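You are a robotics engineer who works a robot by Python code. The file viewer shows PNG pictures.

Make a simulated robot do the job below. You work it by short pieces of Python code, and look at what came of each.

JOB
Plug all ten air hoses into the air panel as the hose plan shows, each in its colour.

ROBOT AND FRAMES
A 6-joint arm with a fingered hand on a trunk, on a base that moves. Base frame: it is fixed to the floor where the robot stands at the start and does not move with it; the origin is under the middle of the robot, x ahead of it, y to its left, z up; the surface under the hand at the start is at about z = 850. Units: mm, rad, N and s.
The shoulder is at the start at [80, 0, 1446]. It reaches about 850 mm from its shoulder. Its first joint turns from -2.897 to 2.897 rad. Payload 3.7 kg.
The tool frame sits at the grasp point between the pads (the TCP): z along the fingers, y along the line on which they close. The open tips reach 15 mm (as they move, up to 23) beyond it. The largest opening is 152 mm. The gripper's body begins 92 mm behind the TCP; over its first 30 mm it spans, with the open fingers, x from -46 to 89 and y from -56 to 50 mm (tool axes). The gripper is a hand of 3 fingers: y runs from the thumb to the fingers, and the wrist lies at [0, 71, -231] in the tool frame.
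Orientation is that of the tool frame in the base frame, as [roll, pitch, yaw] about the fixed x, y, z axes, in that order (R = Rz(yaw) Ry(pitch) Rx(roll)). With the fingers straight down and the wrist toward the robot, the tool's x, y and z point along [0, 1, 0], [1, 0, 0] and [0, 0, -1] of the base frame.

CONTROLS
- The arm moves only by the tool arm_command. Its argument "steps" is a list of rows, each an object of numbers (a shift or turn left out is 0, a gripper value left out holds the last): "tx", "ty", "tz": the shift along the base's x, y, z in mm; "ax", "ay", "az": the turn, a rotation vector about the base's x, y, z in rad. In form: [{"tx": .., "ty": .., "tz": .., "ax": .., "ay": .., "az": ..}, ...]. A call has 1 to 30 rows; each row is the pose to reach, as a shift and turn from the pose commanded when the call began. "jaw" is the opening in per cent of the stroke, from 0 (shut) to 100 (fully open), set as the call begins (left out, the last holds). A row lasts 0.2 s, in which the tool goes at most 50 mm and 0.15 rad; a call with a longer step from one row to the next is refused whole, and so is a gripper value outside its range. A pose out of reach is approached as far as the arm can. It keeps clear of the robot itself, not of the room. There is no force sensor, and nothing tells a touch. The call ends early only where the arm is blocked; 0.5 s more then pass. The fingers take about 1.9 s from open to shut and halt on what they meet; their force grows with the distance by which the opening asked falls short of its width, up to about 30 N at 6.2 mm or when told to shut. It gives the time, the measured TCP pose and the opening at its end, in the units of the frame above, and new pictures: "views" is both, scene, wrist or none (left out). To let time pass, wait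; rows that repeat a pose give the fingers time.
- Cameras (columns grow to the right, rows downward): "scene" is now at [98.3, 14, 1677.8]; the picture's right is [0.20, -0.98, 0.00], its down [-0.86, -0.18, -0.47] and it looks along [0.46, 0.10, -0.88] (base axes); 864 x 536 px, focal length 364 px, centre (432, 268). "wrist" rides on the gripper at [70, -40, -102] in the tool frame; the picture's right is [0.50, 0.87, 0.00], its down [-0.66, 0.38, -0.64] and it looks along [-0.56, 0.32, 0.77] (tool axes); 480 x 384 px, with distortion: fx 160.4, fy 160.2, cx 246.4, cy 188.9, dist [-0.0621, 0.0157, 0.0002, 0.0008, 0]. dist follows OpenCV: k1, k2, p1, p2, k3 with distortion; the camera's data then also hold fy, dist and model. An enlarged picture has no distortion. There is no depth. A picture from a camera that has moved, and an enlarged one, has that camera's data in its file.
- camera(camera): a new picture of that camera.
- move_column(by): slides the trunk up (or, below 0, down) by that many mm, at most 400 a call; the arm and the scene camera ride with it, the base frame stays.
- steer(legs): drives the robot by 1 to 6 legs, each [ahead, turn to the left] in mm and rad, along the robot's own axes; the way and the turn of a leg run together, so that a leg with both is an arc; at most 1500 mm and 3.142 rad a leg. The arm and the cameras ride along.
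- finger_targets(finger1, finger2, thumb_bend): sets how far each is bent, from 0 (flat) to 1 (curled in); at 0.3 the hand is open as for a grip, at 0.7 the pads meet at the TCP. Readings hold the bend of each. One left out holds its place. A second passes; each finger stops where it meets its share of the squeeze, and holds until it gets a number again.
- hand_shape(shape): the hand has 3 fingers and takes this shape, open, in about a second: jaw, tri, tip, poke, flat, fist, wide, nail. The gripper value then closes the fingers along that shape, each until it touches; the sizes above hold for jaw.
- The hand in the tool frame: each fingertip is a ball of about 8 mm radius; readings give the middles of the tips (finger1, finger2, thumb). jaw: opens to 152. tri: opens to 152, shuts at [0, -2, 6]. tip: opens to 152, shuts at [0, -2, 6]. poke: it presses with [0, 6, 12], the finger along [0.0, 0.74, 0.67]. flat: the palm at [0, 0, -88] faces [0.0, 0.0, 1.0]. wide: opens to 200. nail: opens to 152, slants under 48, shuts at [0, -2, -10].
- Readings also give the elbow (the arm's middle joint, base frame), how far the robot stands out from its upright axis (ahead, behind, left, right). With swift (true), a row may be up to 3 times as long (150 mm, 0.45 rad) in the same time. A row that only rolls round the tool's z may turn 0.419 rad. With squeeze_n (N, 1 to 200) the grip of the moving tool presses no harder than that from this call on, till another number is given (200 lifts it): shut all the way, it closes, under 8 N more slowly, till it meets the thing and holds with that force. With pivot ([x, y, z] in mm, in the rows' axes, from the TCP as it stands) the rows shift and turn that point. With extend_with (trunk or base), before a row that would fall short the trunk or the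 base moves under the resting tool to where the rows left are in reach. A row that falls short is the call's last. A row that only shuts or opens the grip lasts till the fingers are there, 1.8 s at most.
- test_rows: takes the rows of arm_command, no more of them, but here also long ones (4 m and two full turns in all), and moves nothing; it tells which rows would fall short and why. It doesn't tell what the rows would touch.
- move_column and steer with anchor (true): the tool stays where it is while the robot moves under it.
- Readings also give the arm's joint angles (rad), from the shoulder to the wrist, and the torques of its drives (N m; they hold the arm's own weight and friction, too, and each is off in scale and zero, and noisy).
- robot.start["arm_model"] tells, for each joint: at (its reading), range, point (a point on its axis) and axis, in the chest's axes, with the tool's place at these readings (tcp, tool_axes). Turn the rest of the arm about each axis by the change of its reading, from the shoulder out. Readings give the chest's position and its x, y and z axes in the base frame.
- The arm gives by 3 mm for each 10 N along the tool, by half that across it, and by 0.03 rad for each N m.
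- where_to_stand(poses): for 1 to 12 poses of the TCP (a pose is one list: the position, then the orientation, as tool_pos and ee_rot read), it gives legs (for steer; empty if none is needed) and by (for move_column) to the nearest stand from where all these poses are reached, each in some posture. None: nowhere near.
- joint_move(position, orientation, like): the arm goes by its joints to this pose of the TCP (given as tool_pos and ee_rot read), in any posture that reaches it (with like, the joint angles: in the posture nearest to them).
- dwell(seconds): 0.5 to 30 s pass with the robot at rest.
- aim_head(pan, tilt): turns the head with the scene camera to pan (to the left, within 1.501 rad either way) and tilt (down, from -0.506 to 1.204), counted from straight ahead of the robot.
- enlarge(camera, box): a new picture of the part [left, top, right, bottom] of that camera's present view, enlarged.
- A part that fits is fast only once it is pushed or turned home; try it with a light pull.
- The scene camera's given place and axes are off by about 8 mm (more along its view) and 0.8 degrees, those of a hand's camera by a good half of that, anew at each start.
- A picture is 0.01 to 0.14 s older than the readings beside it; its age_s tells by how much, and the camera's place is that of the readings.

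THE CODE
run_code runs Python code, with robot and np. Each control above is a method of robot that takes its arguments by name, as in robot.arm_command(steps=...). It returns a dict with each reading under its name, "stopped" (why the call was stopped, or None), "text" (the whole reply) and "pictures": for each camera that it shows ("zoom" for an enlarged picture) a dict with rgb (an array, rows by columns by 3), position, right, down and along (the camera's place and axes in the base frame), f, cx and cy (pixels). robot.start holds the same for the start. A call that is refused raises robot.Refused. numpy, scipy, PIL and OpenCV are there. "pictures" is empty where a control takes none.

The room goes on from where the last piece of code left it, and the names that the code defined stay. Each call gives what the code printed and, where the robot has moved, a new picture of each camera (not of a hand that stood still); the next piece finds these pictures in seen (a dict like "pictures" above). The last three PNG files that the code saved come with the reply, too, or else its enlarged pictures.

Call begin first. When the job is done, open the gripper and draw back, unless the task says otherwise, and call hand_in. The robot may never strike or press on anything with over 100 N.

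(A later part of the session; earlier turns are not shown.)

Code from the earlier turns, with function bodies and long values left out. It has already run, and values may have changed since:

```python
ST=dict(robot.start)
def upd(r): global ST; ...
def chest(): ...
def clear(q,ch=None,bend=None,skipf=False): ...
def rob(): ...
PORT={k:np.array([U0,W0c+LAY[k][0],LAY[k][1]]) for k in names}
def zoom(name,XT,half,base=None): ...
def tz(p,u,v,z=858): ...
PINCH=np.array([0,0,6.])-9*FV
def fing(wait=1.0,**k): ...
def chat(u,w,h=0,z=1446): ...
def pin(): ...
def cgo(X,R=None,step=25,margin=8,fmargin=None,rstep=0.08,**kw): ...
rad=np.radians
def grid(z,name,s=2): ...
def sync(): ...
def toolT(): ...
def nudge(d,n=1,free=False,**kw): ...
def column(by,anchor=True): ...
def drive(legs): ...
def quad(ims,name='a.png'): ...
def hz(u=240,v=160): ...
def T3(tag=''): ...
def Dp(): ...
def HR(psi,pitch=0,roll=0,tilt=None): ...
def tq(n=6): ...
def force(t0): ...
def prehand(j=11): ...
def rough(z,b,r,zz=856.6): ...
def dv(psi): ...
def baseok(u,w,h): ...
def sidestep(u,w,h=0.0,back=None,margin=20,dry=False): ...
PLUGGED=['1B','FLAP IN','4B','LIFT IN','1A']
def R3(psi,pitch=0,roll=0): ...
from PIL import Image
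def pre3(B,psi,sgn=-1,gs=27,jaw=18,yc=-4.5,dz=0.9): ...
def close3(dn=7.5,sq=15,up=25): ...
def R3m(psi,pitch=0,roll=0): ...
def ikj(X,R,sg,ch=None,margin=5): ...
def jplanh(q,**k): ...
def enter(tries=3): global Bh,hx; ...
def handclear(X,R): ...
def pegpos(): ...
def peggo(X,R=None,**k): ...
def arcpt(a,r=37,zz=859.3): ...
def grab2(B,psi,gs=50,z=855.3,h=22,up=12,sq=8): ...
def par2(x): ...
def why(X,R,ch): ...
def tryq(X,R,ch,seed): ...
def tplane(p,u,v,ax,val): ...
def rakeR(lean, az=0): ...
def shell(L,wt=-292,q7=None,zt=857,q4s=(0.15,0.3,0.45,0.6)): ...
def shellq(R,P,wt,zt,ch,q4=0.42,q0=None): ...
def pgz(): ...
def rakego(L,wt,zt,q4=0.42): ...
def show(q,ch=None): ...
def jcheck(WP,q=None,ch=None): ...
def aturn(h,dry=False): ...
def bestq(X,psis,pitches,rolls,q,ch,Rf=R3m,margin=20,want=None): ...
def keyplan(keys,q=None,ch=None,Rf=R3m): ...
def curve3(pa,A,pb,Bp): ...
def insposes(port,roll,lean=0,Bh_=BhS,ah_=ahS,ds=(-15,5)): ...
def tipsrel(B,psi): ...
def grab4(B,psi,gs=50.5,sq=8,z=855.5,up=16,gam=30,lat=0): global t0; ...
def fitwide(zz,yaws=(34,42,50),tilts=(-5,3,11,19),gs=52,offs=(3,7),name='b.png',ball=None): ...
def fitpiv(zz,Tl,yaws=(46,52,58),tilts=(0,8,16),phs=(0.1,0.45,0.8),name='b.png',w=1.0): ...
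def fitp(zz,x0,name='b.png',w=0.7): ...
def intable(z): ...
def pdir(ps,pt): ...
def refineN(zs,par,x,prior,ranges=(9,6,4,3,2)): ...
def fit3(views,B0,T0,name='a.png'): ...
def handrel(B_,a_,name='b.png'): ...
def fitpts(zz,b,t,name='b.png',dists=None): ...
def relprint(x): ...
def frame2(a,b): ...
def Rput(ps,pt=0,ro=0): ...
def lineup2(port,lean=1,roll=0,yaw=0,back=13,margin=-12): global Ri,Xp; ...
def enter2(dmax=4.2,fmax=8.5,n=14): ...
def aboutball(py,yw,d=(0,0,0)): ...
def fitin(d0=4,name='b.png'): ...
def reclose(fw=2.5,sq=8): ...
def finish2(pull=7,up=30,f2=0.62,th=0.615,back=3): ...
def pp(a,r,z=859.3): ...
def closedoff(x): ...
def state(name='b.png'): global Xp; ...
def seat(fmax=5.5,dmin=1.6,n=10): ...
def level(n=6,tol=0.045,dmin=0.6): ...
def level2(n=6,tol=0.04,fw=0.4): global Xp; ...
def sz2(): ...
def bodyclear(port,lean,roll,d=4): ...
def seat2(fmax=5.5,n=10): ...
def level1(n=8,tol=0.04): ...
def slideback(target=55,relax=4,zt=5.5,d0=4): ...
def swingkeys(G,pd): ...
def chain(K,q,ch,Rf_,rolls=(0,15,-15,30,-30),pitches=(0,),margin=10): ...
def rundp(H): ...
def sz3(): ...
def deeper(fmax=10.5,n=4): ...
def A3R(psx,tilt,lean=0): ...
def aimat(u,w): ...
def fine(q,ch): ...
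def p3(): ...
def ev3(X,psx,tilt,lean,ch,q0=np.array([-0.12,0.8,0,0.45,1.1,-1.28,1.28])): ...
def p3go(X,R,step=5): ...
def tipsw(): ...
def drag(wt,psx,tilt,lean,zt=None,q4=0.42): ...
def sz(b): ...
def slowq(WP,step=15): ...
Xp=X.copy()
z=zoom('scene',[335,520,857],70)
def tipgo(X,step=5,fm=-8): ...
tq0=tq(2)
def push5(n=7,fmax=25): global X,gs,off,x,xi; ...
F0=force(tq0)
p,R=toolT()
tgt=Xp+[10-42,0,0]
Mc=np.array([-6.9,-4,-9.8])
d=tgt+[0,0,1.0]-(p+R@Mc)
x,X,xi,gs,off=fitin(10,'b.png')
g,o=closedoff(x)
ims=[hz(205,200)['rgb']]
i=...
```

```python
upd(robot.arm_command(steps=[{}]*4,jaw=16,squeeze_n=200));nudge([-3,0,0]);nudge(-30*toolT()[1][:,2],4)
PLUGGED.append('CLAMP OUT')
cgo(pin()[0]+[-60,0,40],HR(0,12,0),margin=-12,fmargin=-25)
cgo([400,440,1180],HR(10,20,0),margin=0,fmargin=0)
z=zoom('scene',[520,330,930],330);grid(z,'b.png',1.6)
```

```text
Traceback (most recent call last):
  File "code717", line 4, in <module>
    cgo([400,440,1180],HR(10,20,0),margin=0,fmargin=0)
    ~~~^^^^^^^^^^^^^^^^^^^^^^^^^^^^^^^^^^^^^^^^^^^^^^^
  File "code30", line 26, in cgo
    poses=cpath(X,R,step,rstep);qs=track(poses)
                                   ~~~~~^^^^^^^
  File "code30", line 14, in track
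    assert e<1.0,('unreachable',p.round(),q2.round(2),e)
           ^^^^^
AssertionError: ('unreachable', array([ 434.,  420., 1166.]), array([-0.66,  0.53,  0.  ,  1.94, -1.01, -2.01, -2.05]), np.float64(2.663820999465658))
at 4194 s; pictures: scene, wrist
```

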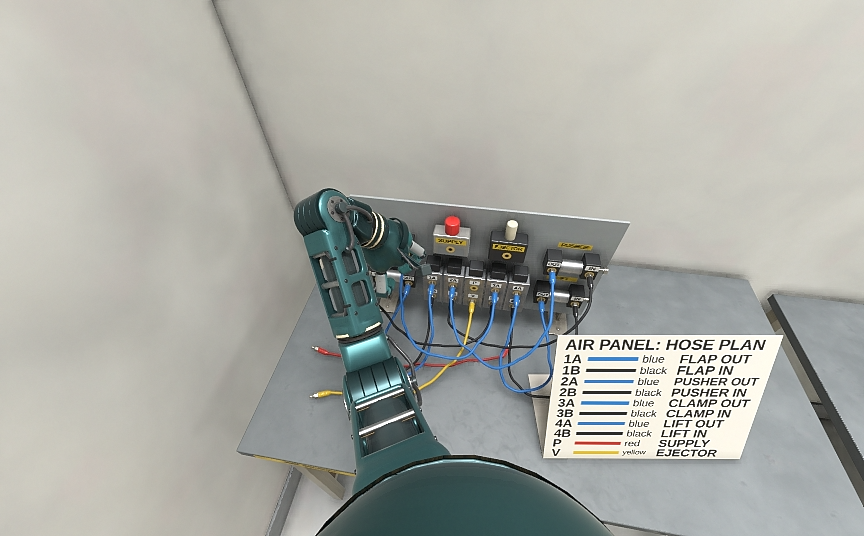

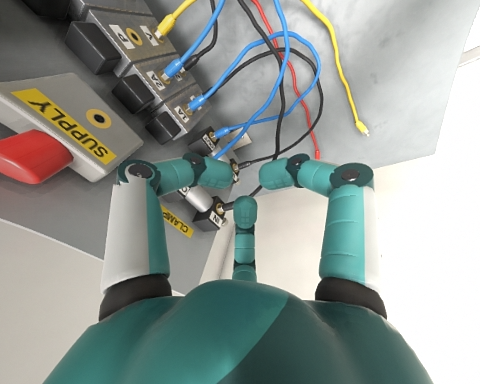

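```python
HB=[([380,-60,850],[619,490,1130]),([330,250,850],[420,600,880])]
print(np.round(ST['joint angles'],2))
jplanh(np.array([-0.95,0.35,0,2.15,-0.7,-1.6,-2.0]));sync();print(pin()[0].round())
z=zoom('scene',[500,360,900],300);ZS=z;grid(z,'b.png',1.6)
```

```text
[-0.46  0.68  0.    1.64 -0.89 -1.96 -2.  ]
[ 351.  584. 1186.]
at 4199 s; pictures: scene, wrist, b.png
```

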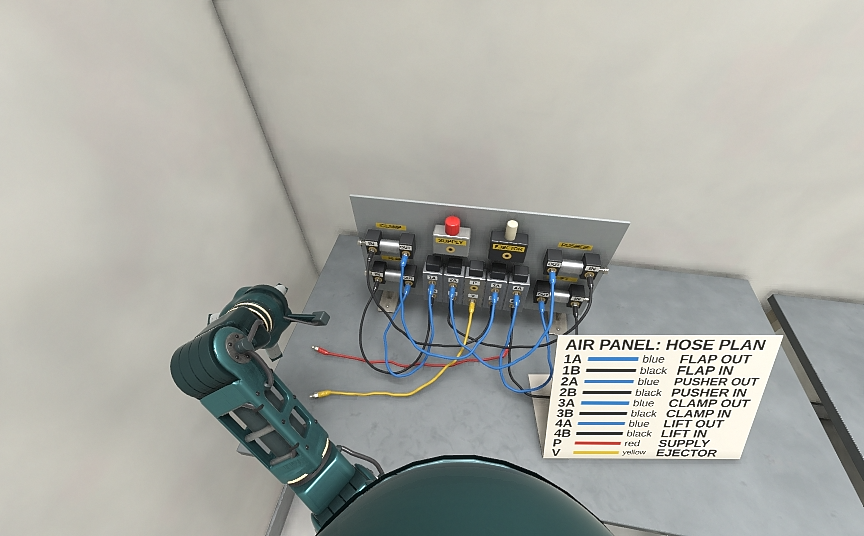

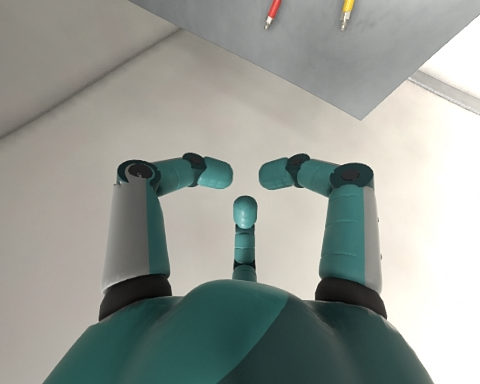

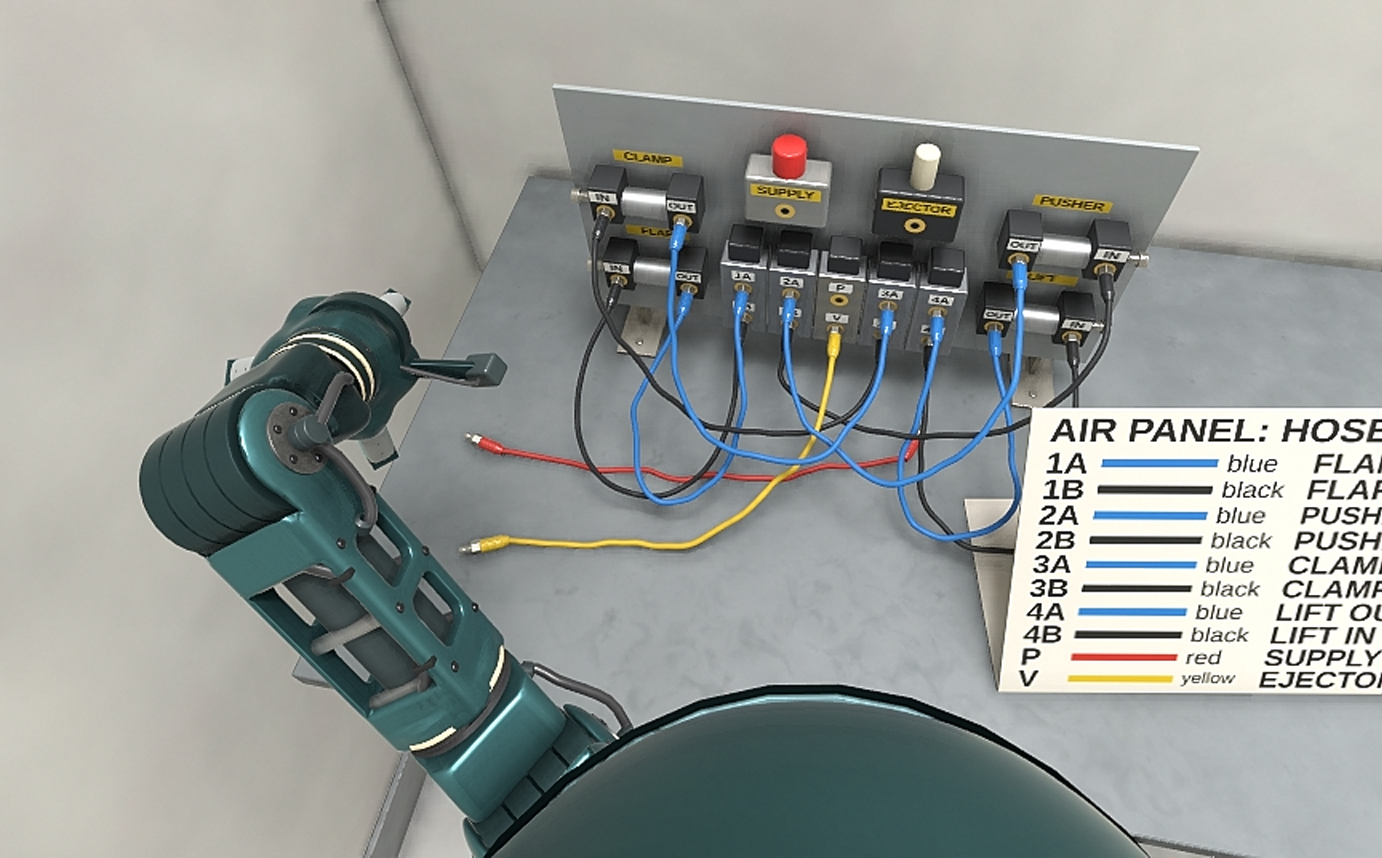

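```python
zr=zoom('scene',[470,600,857],45);grid(zr,'b.png',1)
B=np.array([474,619,856.6]);psi=rad(76);G=B-27*dv(psi)
for u in (-50,-100,-150,-200):
  for w in (196,300,380):
    for zc in (1350,1410,1470):
        ch=chat(u,w,0,zc)
        try: baseok(u,w,0)
        except AssertionError: continue
        b=ikj(G,R3m(76),-1,ch);b2=ikj(G+[0,0,50],R3m(76),-1,ch)
        if b and b2: print(u,w,zc,b[0],b2[0],b[1].round(2))
```

```text
-50 300 1350 0.72 0.57 [-0.7   0.56  0.    1.14 -0.57 -1.29 -2.15]
-50 300 1410 0.59 0.75 [-0.7   0.59  0.    0.84 -0.63 -1.07 -1.99]
-50 380 1350 0.66 0.54 [-0.55  0.4   0.    1.41 -0.5  -1.31 -2.34]
-50 380 1410 0.78 0.68 [-0.55  0.4   0.    1.18 -0.54 -1.11 -2.22]
-50 380 1470 0.58 0.81 [-0.55  0.47  0.    0.83 -0.64 -0.88 -2.03]
-100 300 1350 0.57 0.71 [-0.63  0.73  0.    0.82 -0.58 -1.13 -2.12]
-100 380 1350 0.66 0.58 [-0.5   0.55  0.    1.16 -0.49 -1.2  -2.34]
-100 380 1410 0.62 0.68 [-0.5   0.58  0.    0.87 -0.55 -0.97 -2.2 ]
-150 380 1350 0.55 0.6 [-0.45  0.74  0.    0.8  -0.5  -1.03 -2.29]
at 4199 s; pictures: b.png
```

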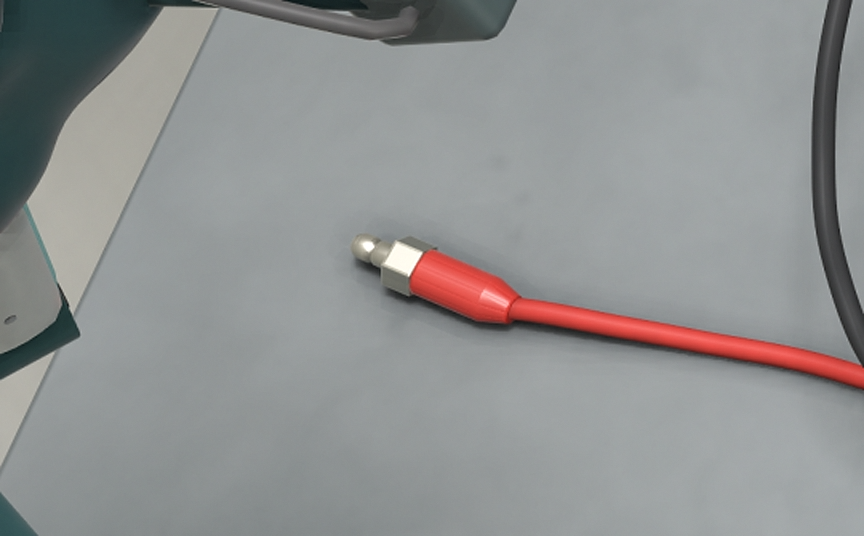

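```python
for zz in (880,920,960): print([tz(ZS,a/1.6,b/1.6,zz).round() for a,b in ((590,345),(578,410),(590,470),(640,495))])
print(PORT['FLAP IN'])
B,psi=rough(zr,(368,248),(517,309));G=B-27*dv(psi);pd=np.degrees(psi)
for Rf in (R3m,R3): R=Rf(pd);print((G+R@(np.array([70,-40,-102])-PINCH)).round())
for u in (-20,-50,-100):
  for w in (300,380):
    for zc in (1350,1410,1470):
        ch=chat(u,w,0,zc)
        try: baseok(u,w,0)
        except AssertionError: continue
        b=ikj(G,R3(pd),1,ch);b2=ikj(G+[0,0,50],R3(pd),1,ch)
        if b and b2: print(u,w,zc,b[0],b2[0],b[1].round(2))
```

```text
[array([603., 508., 880.]), array([514., 497., 880.]), array([444., 462., 880.]), array([425., 401., 880.])]
[array([577., 495., 920.]), array([492., 483., 920.]), array([426., 450., 920.]), array([408., 393., 920.])]
[array([552., 481., 960.]), array([471., 470., 960.]), array([408., 439., 960.]), array([391., 384., 960.])]
[618.936 460.832 993.8  ]
rough [473.2 619.9 856.6] 76.7 48.7
[485. 511. 949.]
[449. 676. 949.]
at 4199 s; pictures: none, as the robot has not moved
```

```python
upd(robot.arm_command(steps=[{}]*4,jaw=22,squeeze_n=200))
cgo([400,600,1050],R3m(60,10,0),rstep=0.1);print(np.round(ST['joint angles'],2))
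sidestep(-100,380,0,back=False,dry=True);sidestep(-100,380,0,back=False)
column(1410-chest()[0][2])
cgo(G+[0,0,70],R3m(pd),rstep=0.1);cgo(G+[0,-6,36],R3m(pd));upd(robot.dwell(seconds=0.5));z=hz(245,172);B,psi,s=fit_table2(z,B,psi,'c.png');print(np.round(ST['joint angles'],2))
```

```text
[-0.87  0.61  0.    1.33 -0.68 -1.66 -1.76]
[[  0.     1.76]
 [190.71   0.  ]
 [  0.    -1.84]] 0.35631608028496164
rob [-101.88  381.69    0.06] hand [ 395.  611. 1054.] None
table fit [470.2 618.  859.1] psi 76.8 pitch 2.6 score 63
[-0.42  0.54  0.    1.06 -0.5  -1.08 -2.31]
at 4241 s; pictures: scene, wrist, c.png
```

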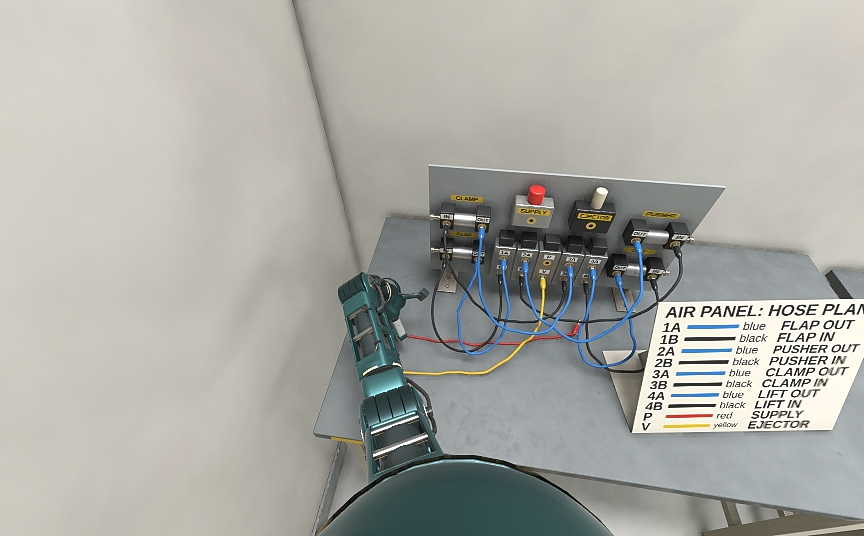

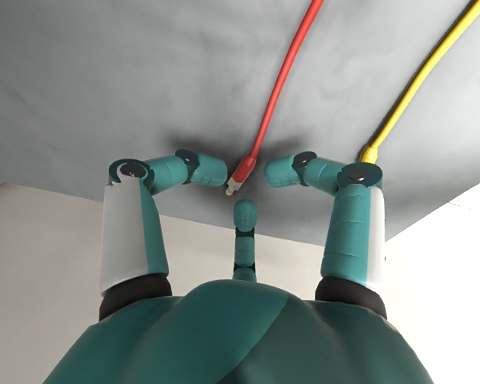

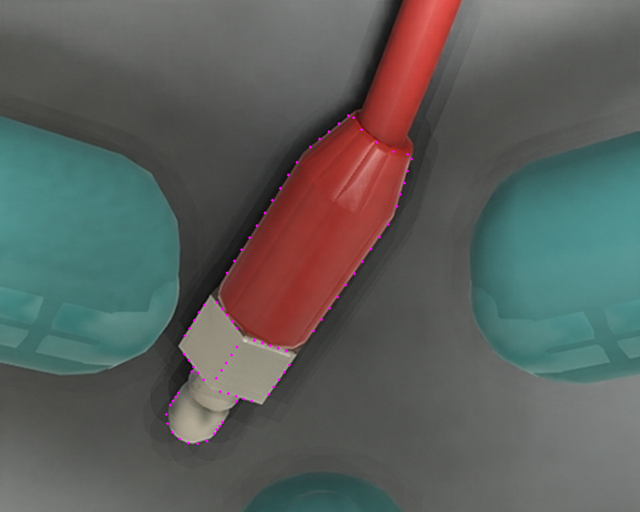

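```python
B[2]=857.2;G,Rg=pre3(B,psi,-1);t0=tq(1);close3()
```

```text
z 858.7 F [ 1.  0. -1.]
26.1 4246.6 16.1 [0.74, 0.74, 0.57] [[10.8, 6.3, -11.8], [-10.3, 6.4, -11.8], [-0.3, -17.7, -10.3]]
26.1 4247.7 16.2 [0.74, 0.74, 0.57] [[10.8, 6.3, -11.8], [-10.3, 6.4, -11.8], [-0.3, -17.7, -10.3]]
at 4248 s; pictures: scene, wrist, a.png
```

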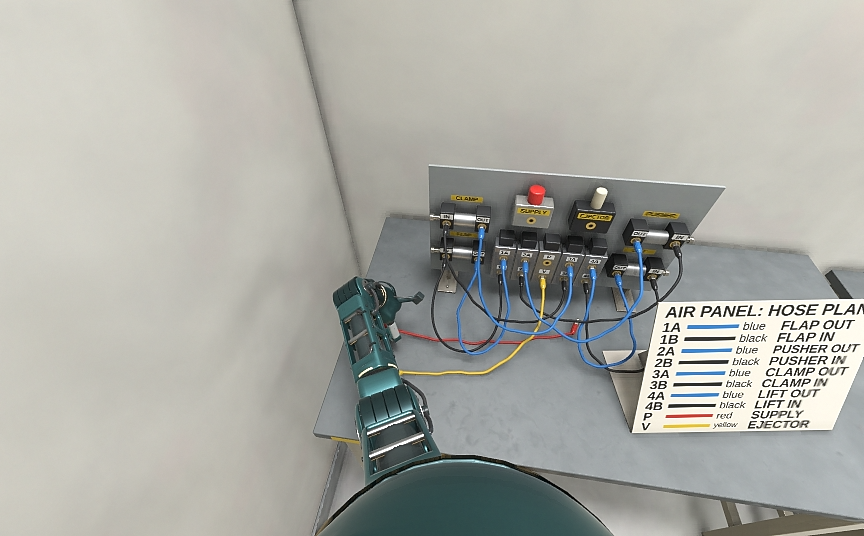

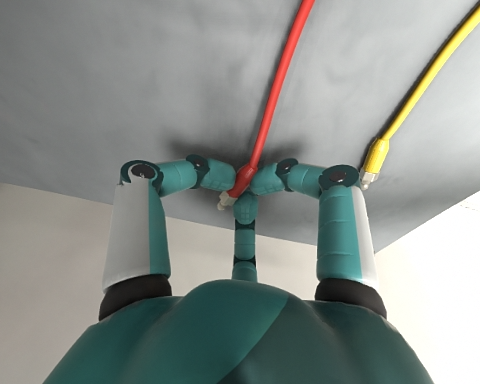

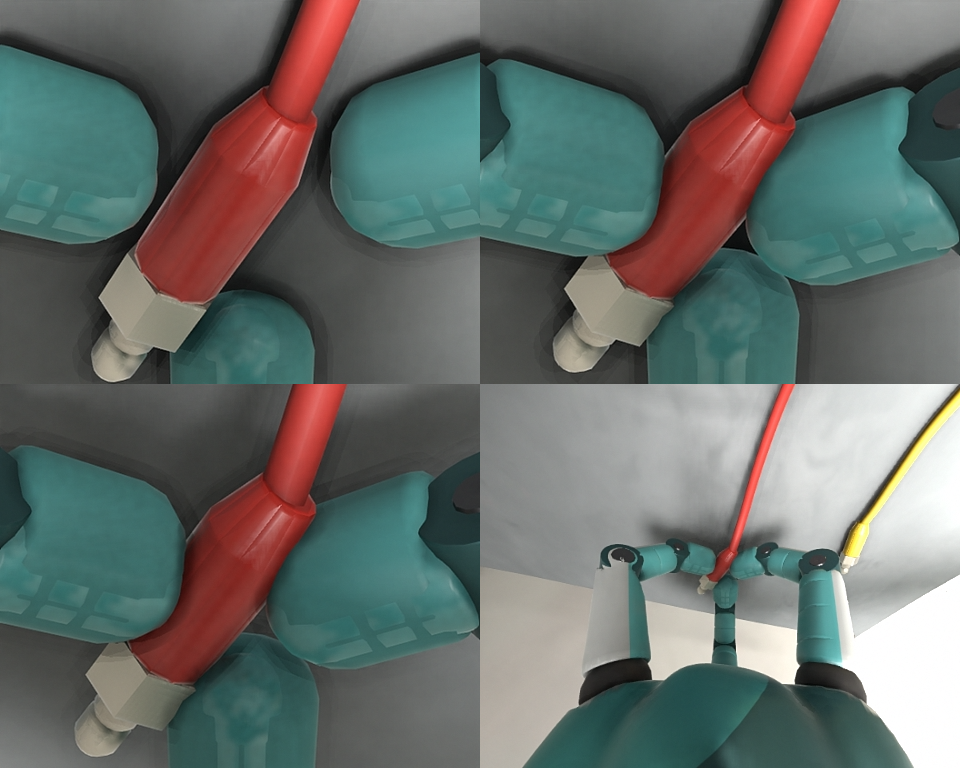

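```python
FWD=np.array([-1.,0,0])
RO=(0,15,-15,30,-30,45,-45,60,-60,75,-75,90,-90)
keys=[([465,670,895],(80,88),(3,),(0,10,-10,20)),
([462,715,930],(85,),(12,20),(0,15,-15,30)),
([460,720,1020],(85,75),(30,22,38),RO),
([455,715,1130],(85,70),(45,55,35),RO),
([450,695,1250],(80,60),(60,70,50),RO),
([440,660,1350],(75,55,35),(72,80,62),RO),
([420,620,1440],(70,50,30),(80,72,88),RO)]
WP=keyplan(keys,None,None,R3m);print([clear(w_) for w_ in WP])
```

```text
[465, 670, 895] (80, 3, 0) [-0.54  0.67  0.    0.84 -0.52 -1.01 -2.18] 0.64
[462, 715, 930] (85, 12, 0) [-0.55  0.64  0.    1.   -0.35 -1.   -2.27] 0.73
[460, 720, 1020] (85, 30, -15) [-0.56  0.41  0.    1.56 -0.38 -0.99 -2.12] 0.84
[455, 715, 1130] (85, 45, -15) [-0.48  0.42  0.    1.87 -0.17 -1.15 -2.12] 0.7
[450, 695, 1250] (80, 60, -15) [-0.42  0.51  0.    2.12 -0.11 -1.35 -1.96] 0.45
[440, 660, 1350] (75, 72, -15) [-0.36  0.62  0.    2.31 -0.09 -1.54 -1.81] 0.26
[420, 620, 1440] (70, 80, 0) [-0.12  0.83  0.    2.34  0.33 -1.74 -1.67] 0.22
[(37.0, 'table', 36), (52.8, 'wallL', 21), (55.1, 'wallL', 21), (70.0, 'wallL', 21), (97.0, 'wallL', 24), (134.4, 'wallL', 24), (180.5, 'wallL', 24)]
at 4248 s; pictures: none, as the robot has not moved
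```

```python
ims=[];t0=tq(1)
def sz4(): return robot.enlarge(camera='scene',box=[390,265,630,414])['pictures']['zoom']['rgb']
for w_ in WP[:4]:
    slowq([w_],step=12);ims.append(sz4());print(pin()[0].round(),force(t0).round(0),Dp())
quad(ims)
```

```text
worst (27.4, 'table', 36)
[465. 670. 895.] [-1. -1.  2.] 26.6
worst (45.6, 'table', 36)
[462. 715. 930.] [-1. -0.  2.] 26.6
worst (48.2, 'wallL', 21)
[ 460.  720. 1020.] [-3. -2.  1.] 25.8
worst (55.5, 'wallL', 21)
[ 455.  715. 1130.] [-1. -0. -0.] 25.8
at 4259 s; pictures: scene, wrist, a.png
```

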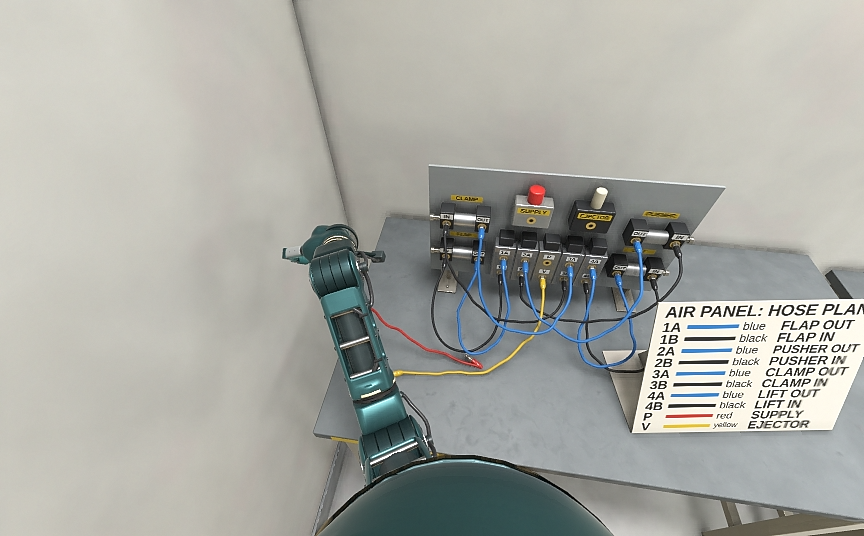

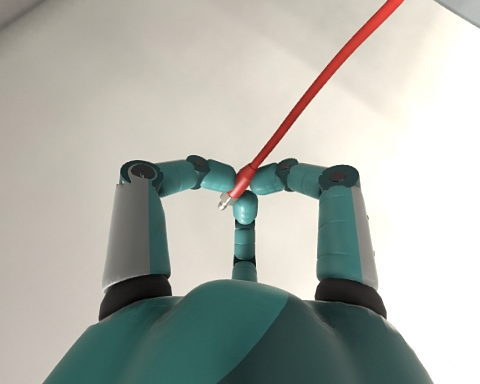

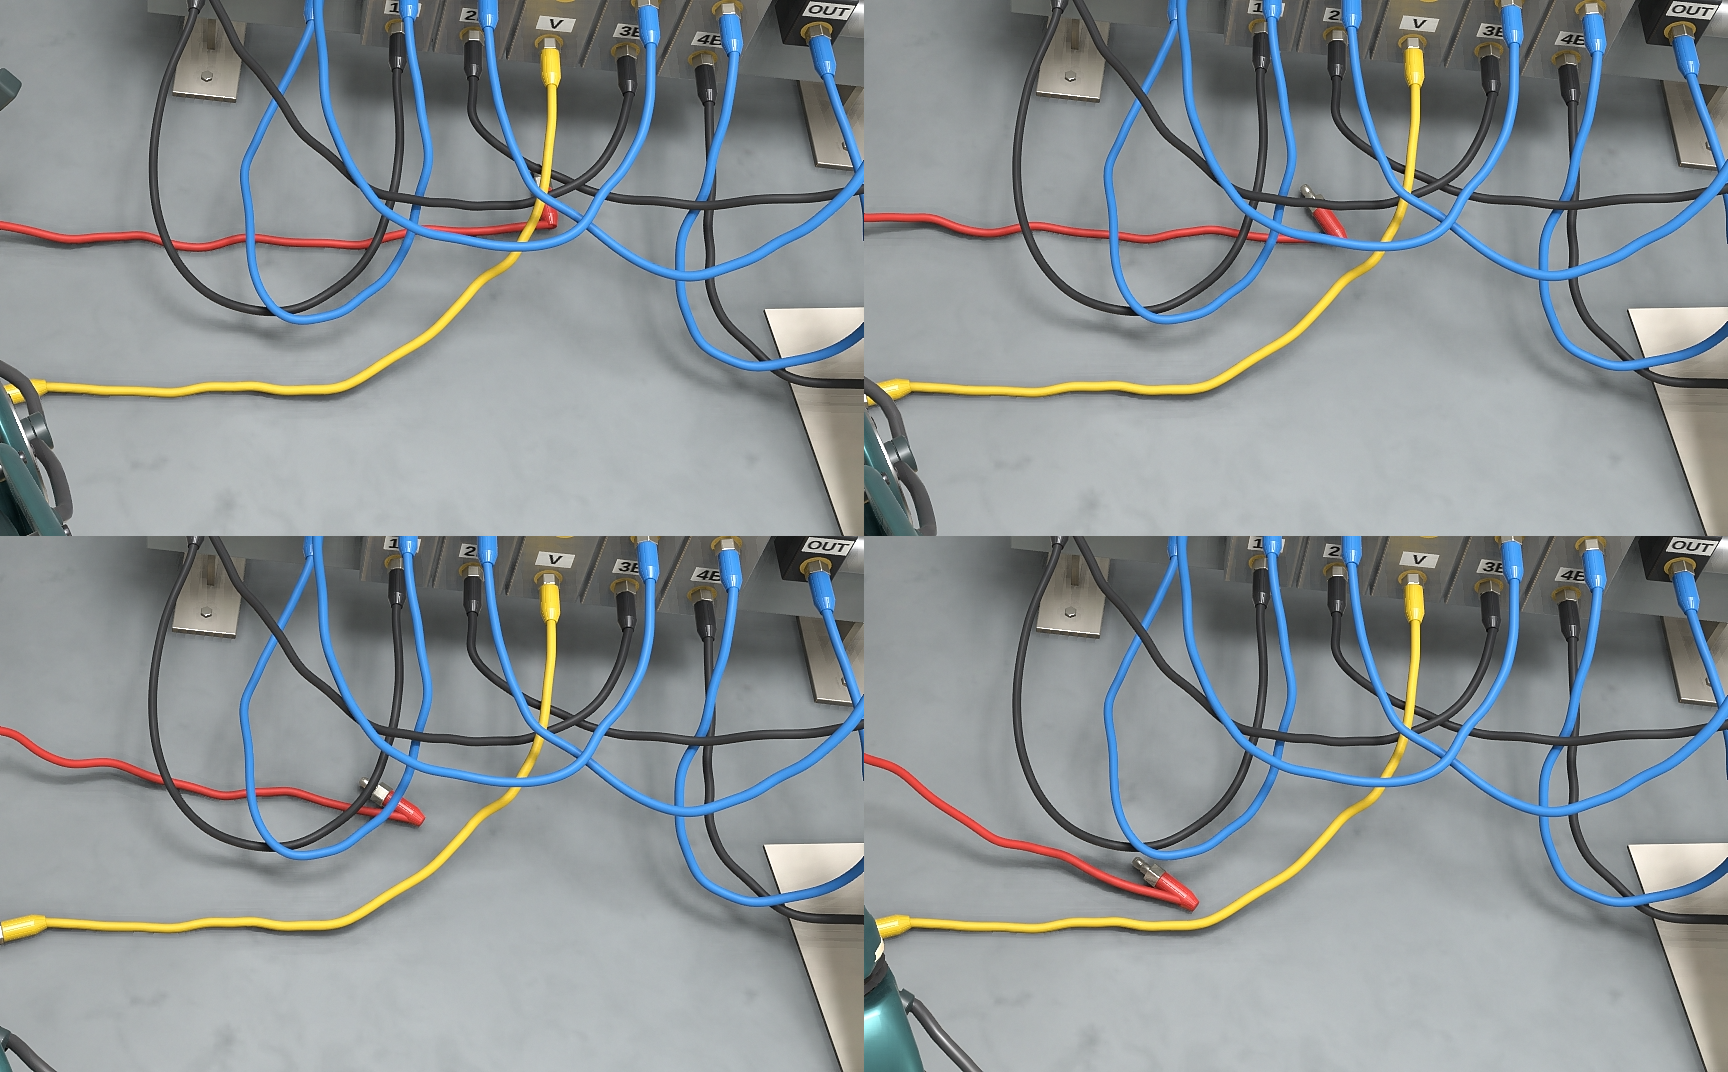

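```python
keys=[([425,712,1190],(82,70),(52,60),RO),([415,700,1255],(80,60),(60,70,50),RO),([410,675,1330],(75,55),(72,80,62),RO),([410,635,1400],(70,50),(78,72),RO),([410,610,1440],(70,50,30),(80,72,88),RO)]
WP=keyplan(keys,None,None,R3m);ims=[]
for w_ in WP[:3]:
    slowq([w_],step=12);ims.append(robot.enlarge(camera='scene',box=[320,280,540,416])['pictures']['zoom']['rgb']);print(pin()[0].round(),force(t0).round(0),Dp())
quad(ims)
```

```text
[425, 712, 1190] (82, 52, -15) [-0.51  0.42  0.    2.09 -0.2  -1.31 -2.01] 0.47
[415, 700, 1255] (80, 60, -15) [-0.48  0.47  0.    2.24 -0.17 -1.43 -1.94] 0.33
[410, 675, 1330] (75, 72, -15) [-0.45  0.53  0.    2.38 -0.18 -1.53 -1.79] 0.18
[410, 635, 1400] (70, 78, 0) [-0.18  0.72  0.    2.38  0.27 -1.69 -1.72] 0.18
[410, 610, 1440] (70, 80, 0) [-0.1   0.83  0.    2.39  0.36 -1.78 -1.66] 0.18
worst (69.4, 'wallL', 21)
[ 425.  712. 1190.] [-4. -2. -1.] 25.7
worst (80.6, 'wallL', 21)
[ 415.  700. 1255.] [ 1.  2. -3.] 25.7
worst (98.1, 'wallL', 24)
[ 410.  675. 1330.] [ 3.  3. -2.] 25.7
at 4265 s; pictures: scene, wrist, a.png
```

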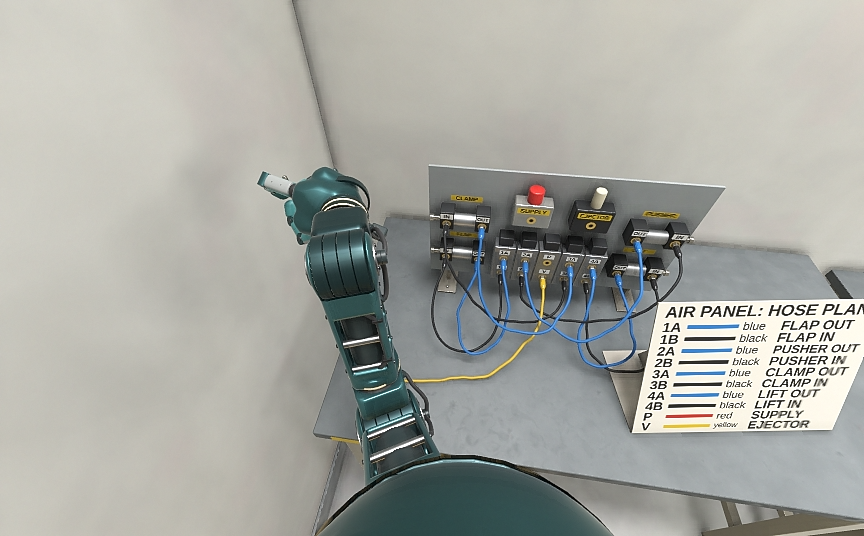

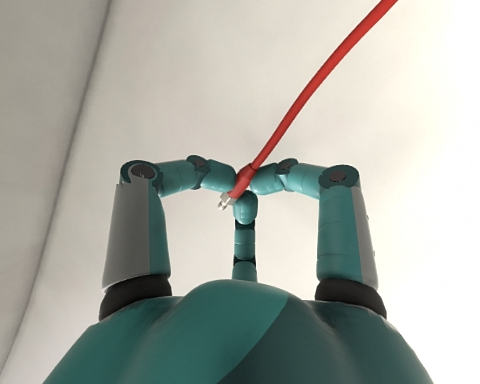

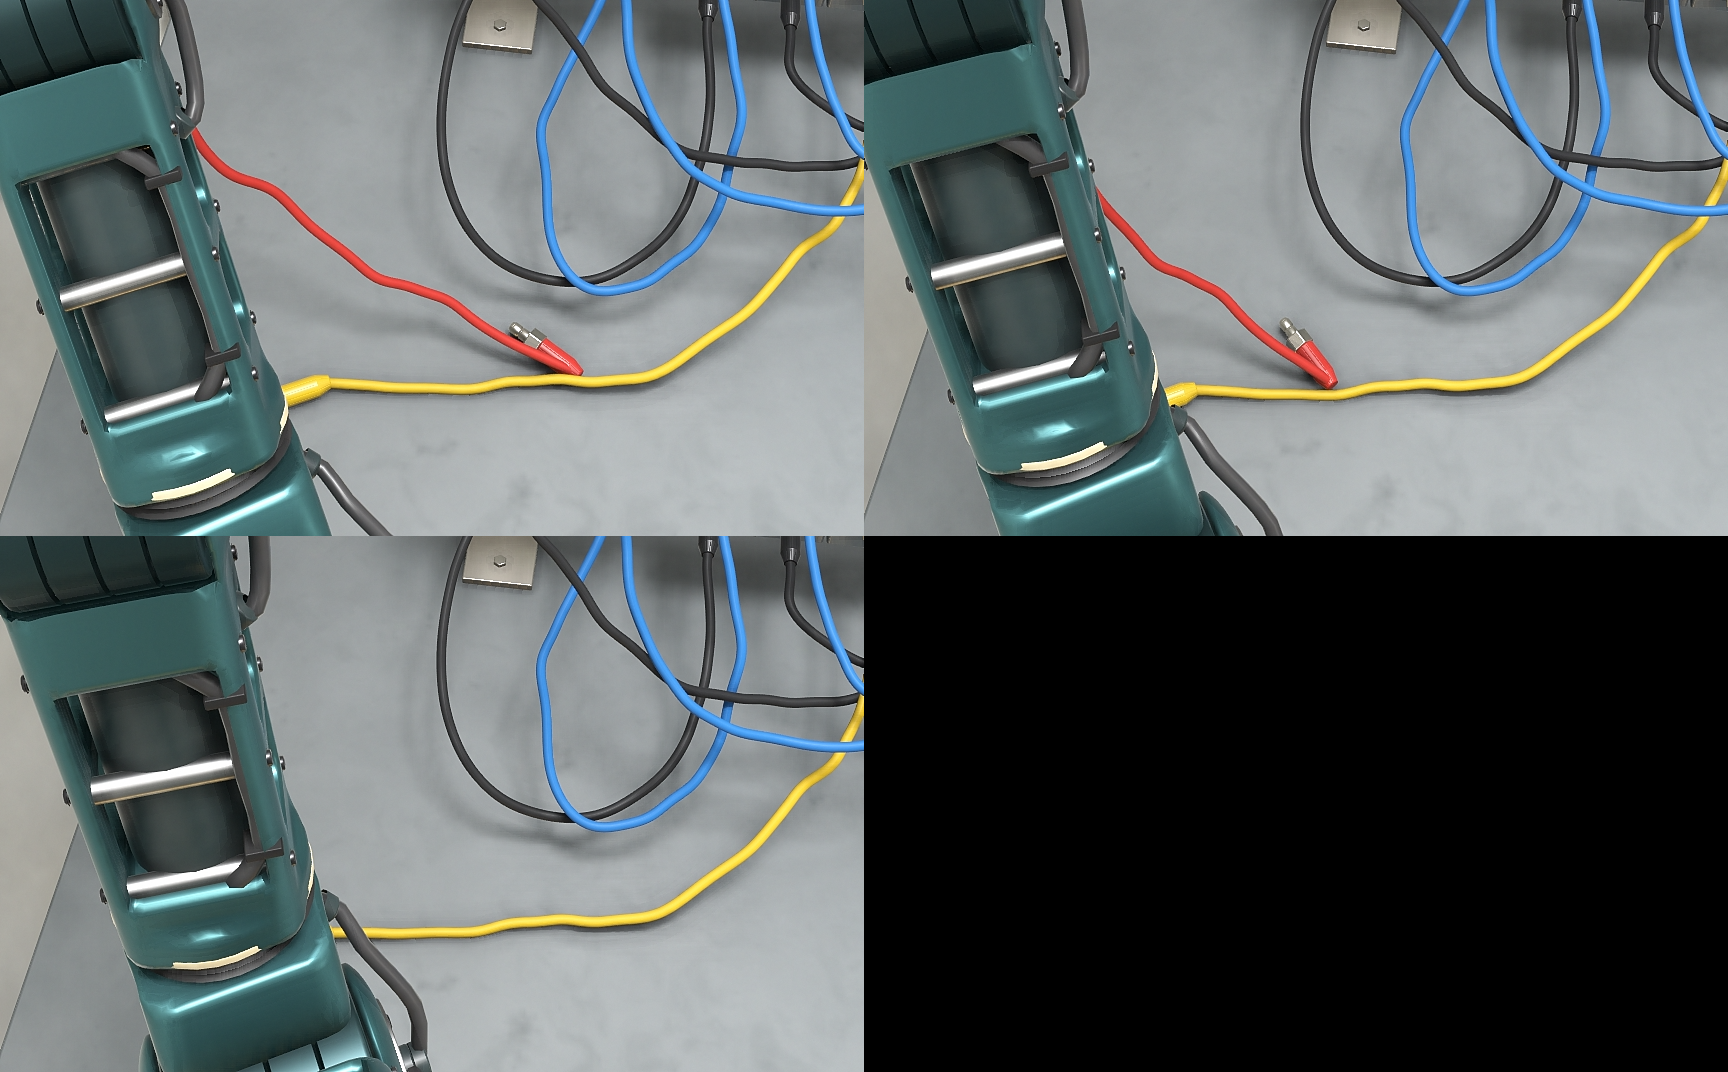

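```python
keys=[([412,698,1375],(75,55),(75,80),RO),([412,700,1420],(72,50),(78,72),RO),([410,690,1455],(70,50,30),(80,72,88),RO),([410,600,1455],(70,50,30),(80,72,88),RO)]
WP=keyplan(keys,None,None,R3m)
for w_ in WP:
    t0=tq(1);slowq([w_],step=10);print(pin()[0].round(),force(t0).round(0),Dp())
upd(robot.dwell(seconds=1.5));Image.fromarray(hz(245,180)['rgb']).save('a.png')
```

```text
[412, 698, 1375] (75, 75, -15) [-0.5   0.66  0.    2.34 -0.23 -1.59 -1.76] 0.22
[412, 700, 1420] (72, 78, -15) [-0.54  0.78  0.    2.34 -0.32 -1.66 -1.73] 0.23
[410, 690, 1455] (70, 80, -15) [-0.54  0.87  0.    2.35 -0.35 -1.74 -1.74] 0.21
[410, 600, 1455] (70, 80, 0) [-0.06  0.88  0.    2.38  0.4  -1.82 -1.64] 0.19
worst (97.5, 'wallL', 24)
[ 412.  698. 1375.] [1. 1. 1.] 25.7
worst (95.5, 'wallL', 24)
[ 412.  700. 1420.] [4. 3. 1.] 25.7
worst (100.2, 'wallL', 24)
[ 410.  690. 1455.] [-0.  1.  2.] 25.7
worst (109.8, 'wallL', 24)
[ 410.  600. 1455.] [ 1.  2. -1.] 25.7
at 4279 s; pictures: scene, wrist, a.png
```

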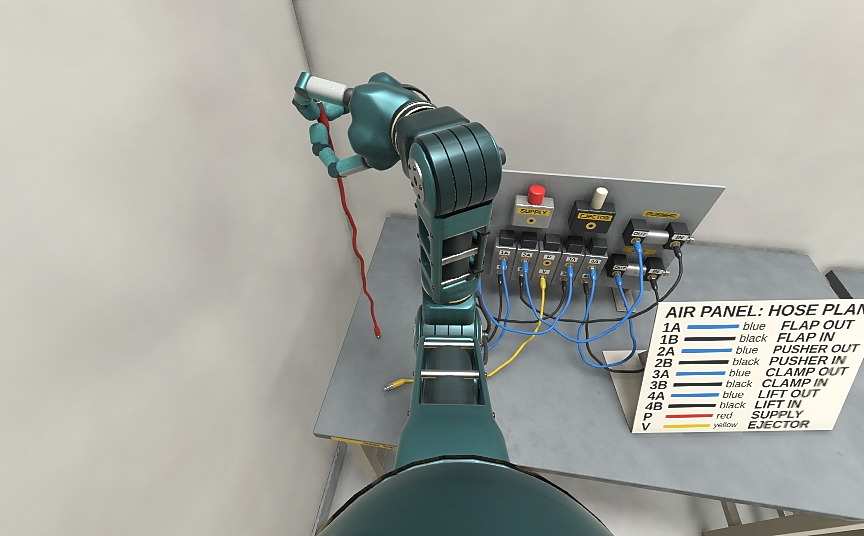

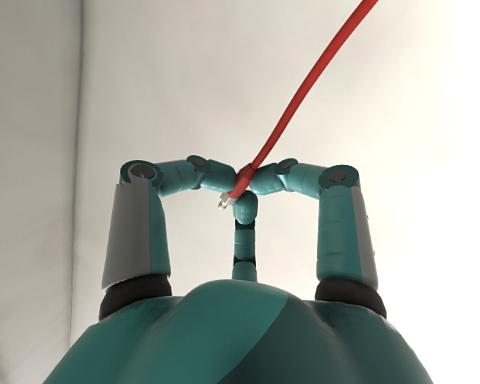

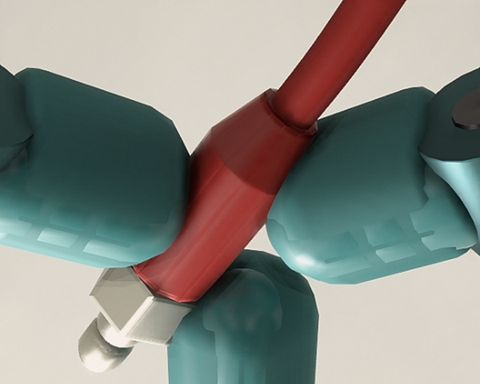

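```python
drive([[-100,0]]);print(rob().round(2),pin()[0].round())
q=np.array(ST['joint angles'])
try:
    sidestep(-258,297,0,back=True,dry=True);sidestep(-258,297,0,back=True)
except AssertionError as e: print(e)
print(np.round(ST['joint angles'],2))
keys=[([310,560,1440],(-60,-40,-80,-20),(78,70),RO),([308,520,1385],(-60,-40,-80,-20),(70,60,50),RO),
([305,450,1345],(-75,-60,-90,-45),(60,50,40),RO),
([305,340,1280],(-85,-70,-55),(50,40,30),RO),
([308,235,1180],(-88,-75,-60),(38,30,20),RO),
([316,165,1050],(-85,-75),(22,14),RO),
([324,140,940],(-76,-70),(8,4),RO)]
WP=keyplan(keys,None,None,R3m)
```

```text
[-200.98  374.42    0.06] [ 313.  594. 1456.]
[[  0.     0.87]
 [-96.16   0.  ]
 [  0.    -0.94]] 0.20048642373046688
rob [-258.28  296.41    0.01] hand [ 310.  594. 1456.] None
[-0.32  0.92  0.    2.08  0.18 -1.56 -1.71]
[310, 560, 1440] (-40, 78, 90) [-0.45  0.77  0.    2.27 -0.27 -1.61 -1.38] 0.29
[308, 520, 1385] (-60, 70, 90) [-0.58  0.62  0.    2.32 -0.72 -1.64 -1.16] 0.24
[305, 450, 1345] (-75, 60, 90) [-0.56  0.52  0.    2.37 -0.89 -1.74 -0.94] 0.2
[305, 340, 1280] (-85, 50, 90) [-0.31  0.3   0.    2.43 -0.72 -1.7  -0.71] 0.14
[308, 235, 1180] (-88, 38, 75) [-0.04  0.22  0.    2.3  -0.55 -1.76 -0.52] 0.24
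[316, 165, 1050] (-85, 22, 60) [ 0.23  0.22  0.    1.97 -0.24 -1.72 -0.46] 0.28
[324, 140, 940] (-76, 8, 45) [ 0.37  0.38  0.    1.47 -0.07 -1.7  -0.62] 0.31
at 4299 s; pictures: scene, wrist
```

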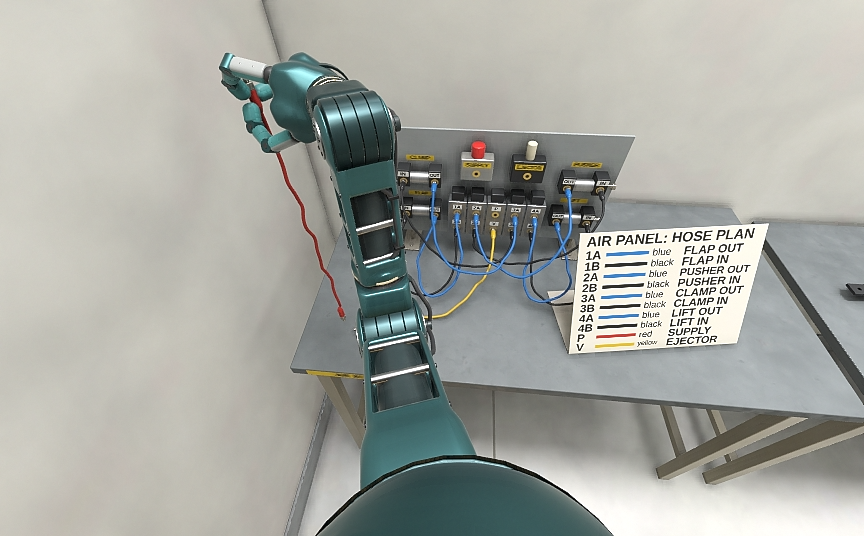

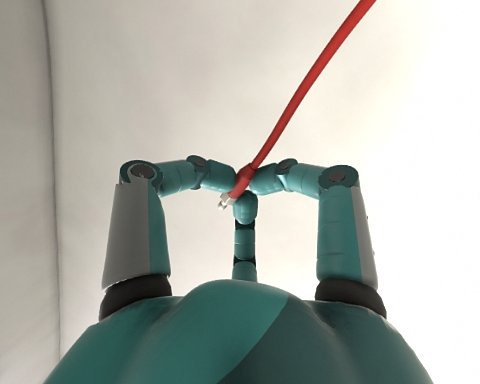

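```python
slowq(WP[:1],step=10);upd(robot.dwell(seconds=2));slowq(WP[1:2],step=10);upd(robot.dwell(seconds=1));ims=[]
for w_ in WP[2:5]:
    slowq([w_],step=18);ims.append(sz([290,260,530,409]));print(pin()[0].round(),Dp())
quad(ims)
```

```text
worst (207.6, 'wallL', 24)
worst (234.8, 'wallL', 15)
worst (266.0, 'wallL', 12)
[ 305.  450. 1345.] 25.7
worst (288.3, 'table', 4)
[ 305.  340. 1280.] 25.7
worst (221.9, 'sign', 33)
[ 308.  235. 1180.] 25.7
at 4322 s; pictures: scene, wrist, a.png
```

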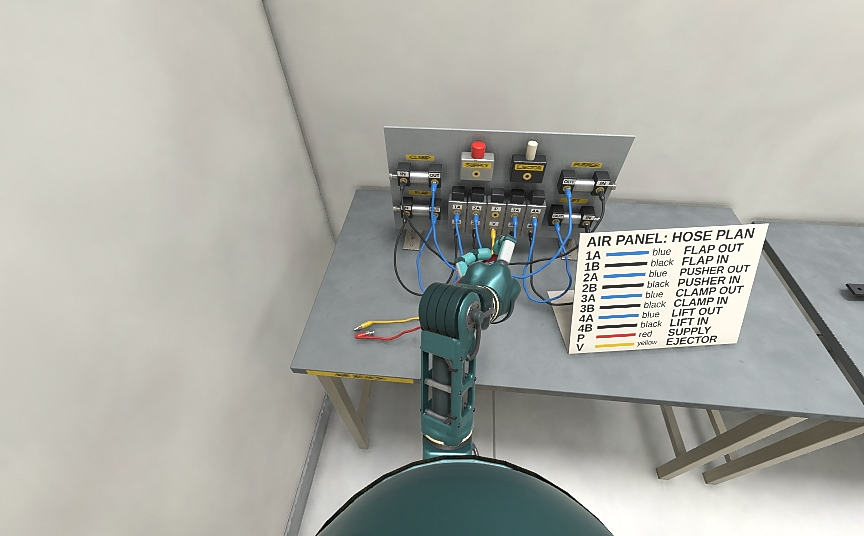

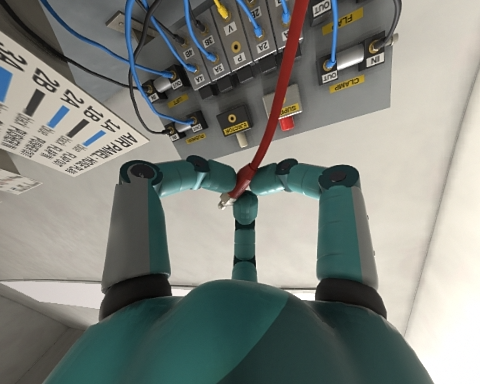

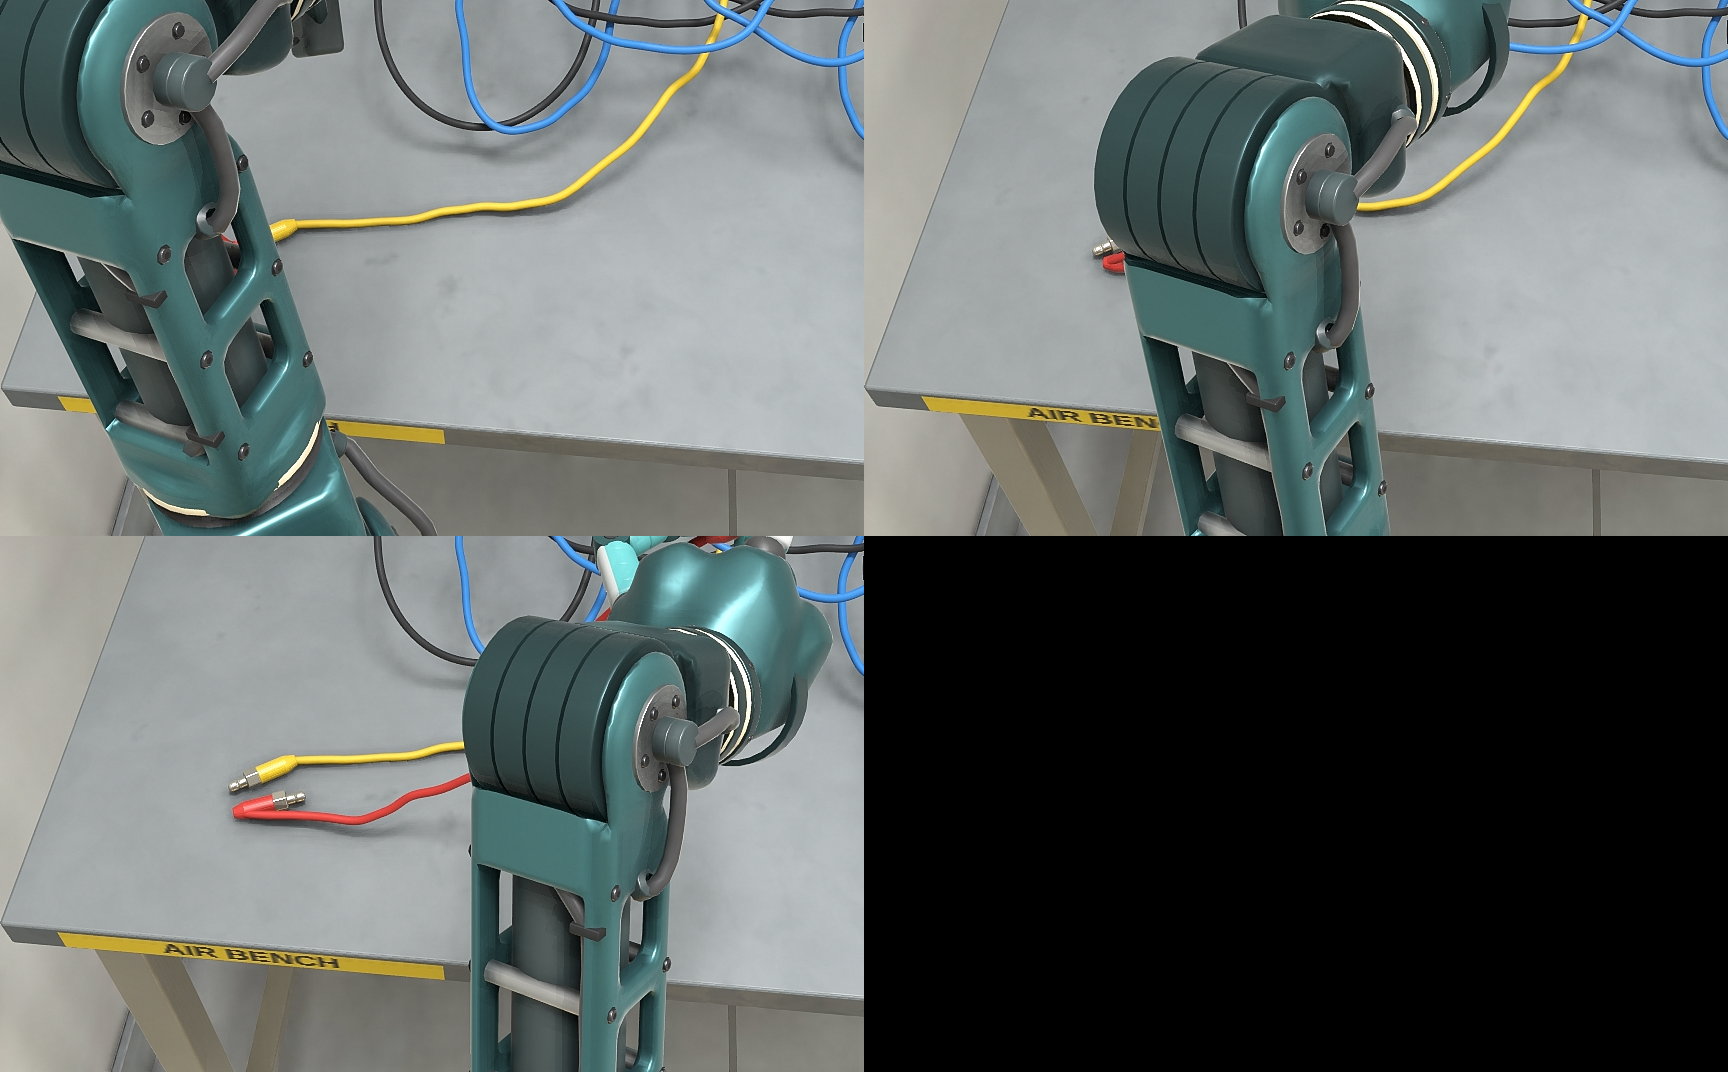

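```python
for w_ in (WP[3],WP[2],WP[1],WP[0]): slowq([w_],step=15)
W1=keyplan([([305,560,1445],(60,40),(80,),(0,15,-15))],None,None,R3m);slowq(W1,step=10);upd(robot.dwell(seconds=3))
X,R=pin();print(X.round(),(-R[:,0]).round(2));z=zoom('scene',[305,560,900],70);ZS=z;grid(z,'a.png',1)
```

```text
worst (237.3, 'sign', 33)
worst (288.5, 'table', 4)
worst (257.3, 'wallL', 12)
worst (233.0, 'wallL', 15)
[305, 560, 1445] (60, 80, -15) [-0.52  0.85  0.    2.27 -0.45 -1.65 -1.7 ] 0.29
worst (232.3, 'wallL', 15)
[ 305.  560. 1445.] [0.09 0.15 0.98]
at 4339 s; pictures: scene, wrist, a.png
```

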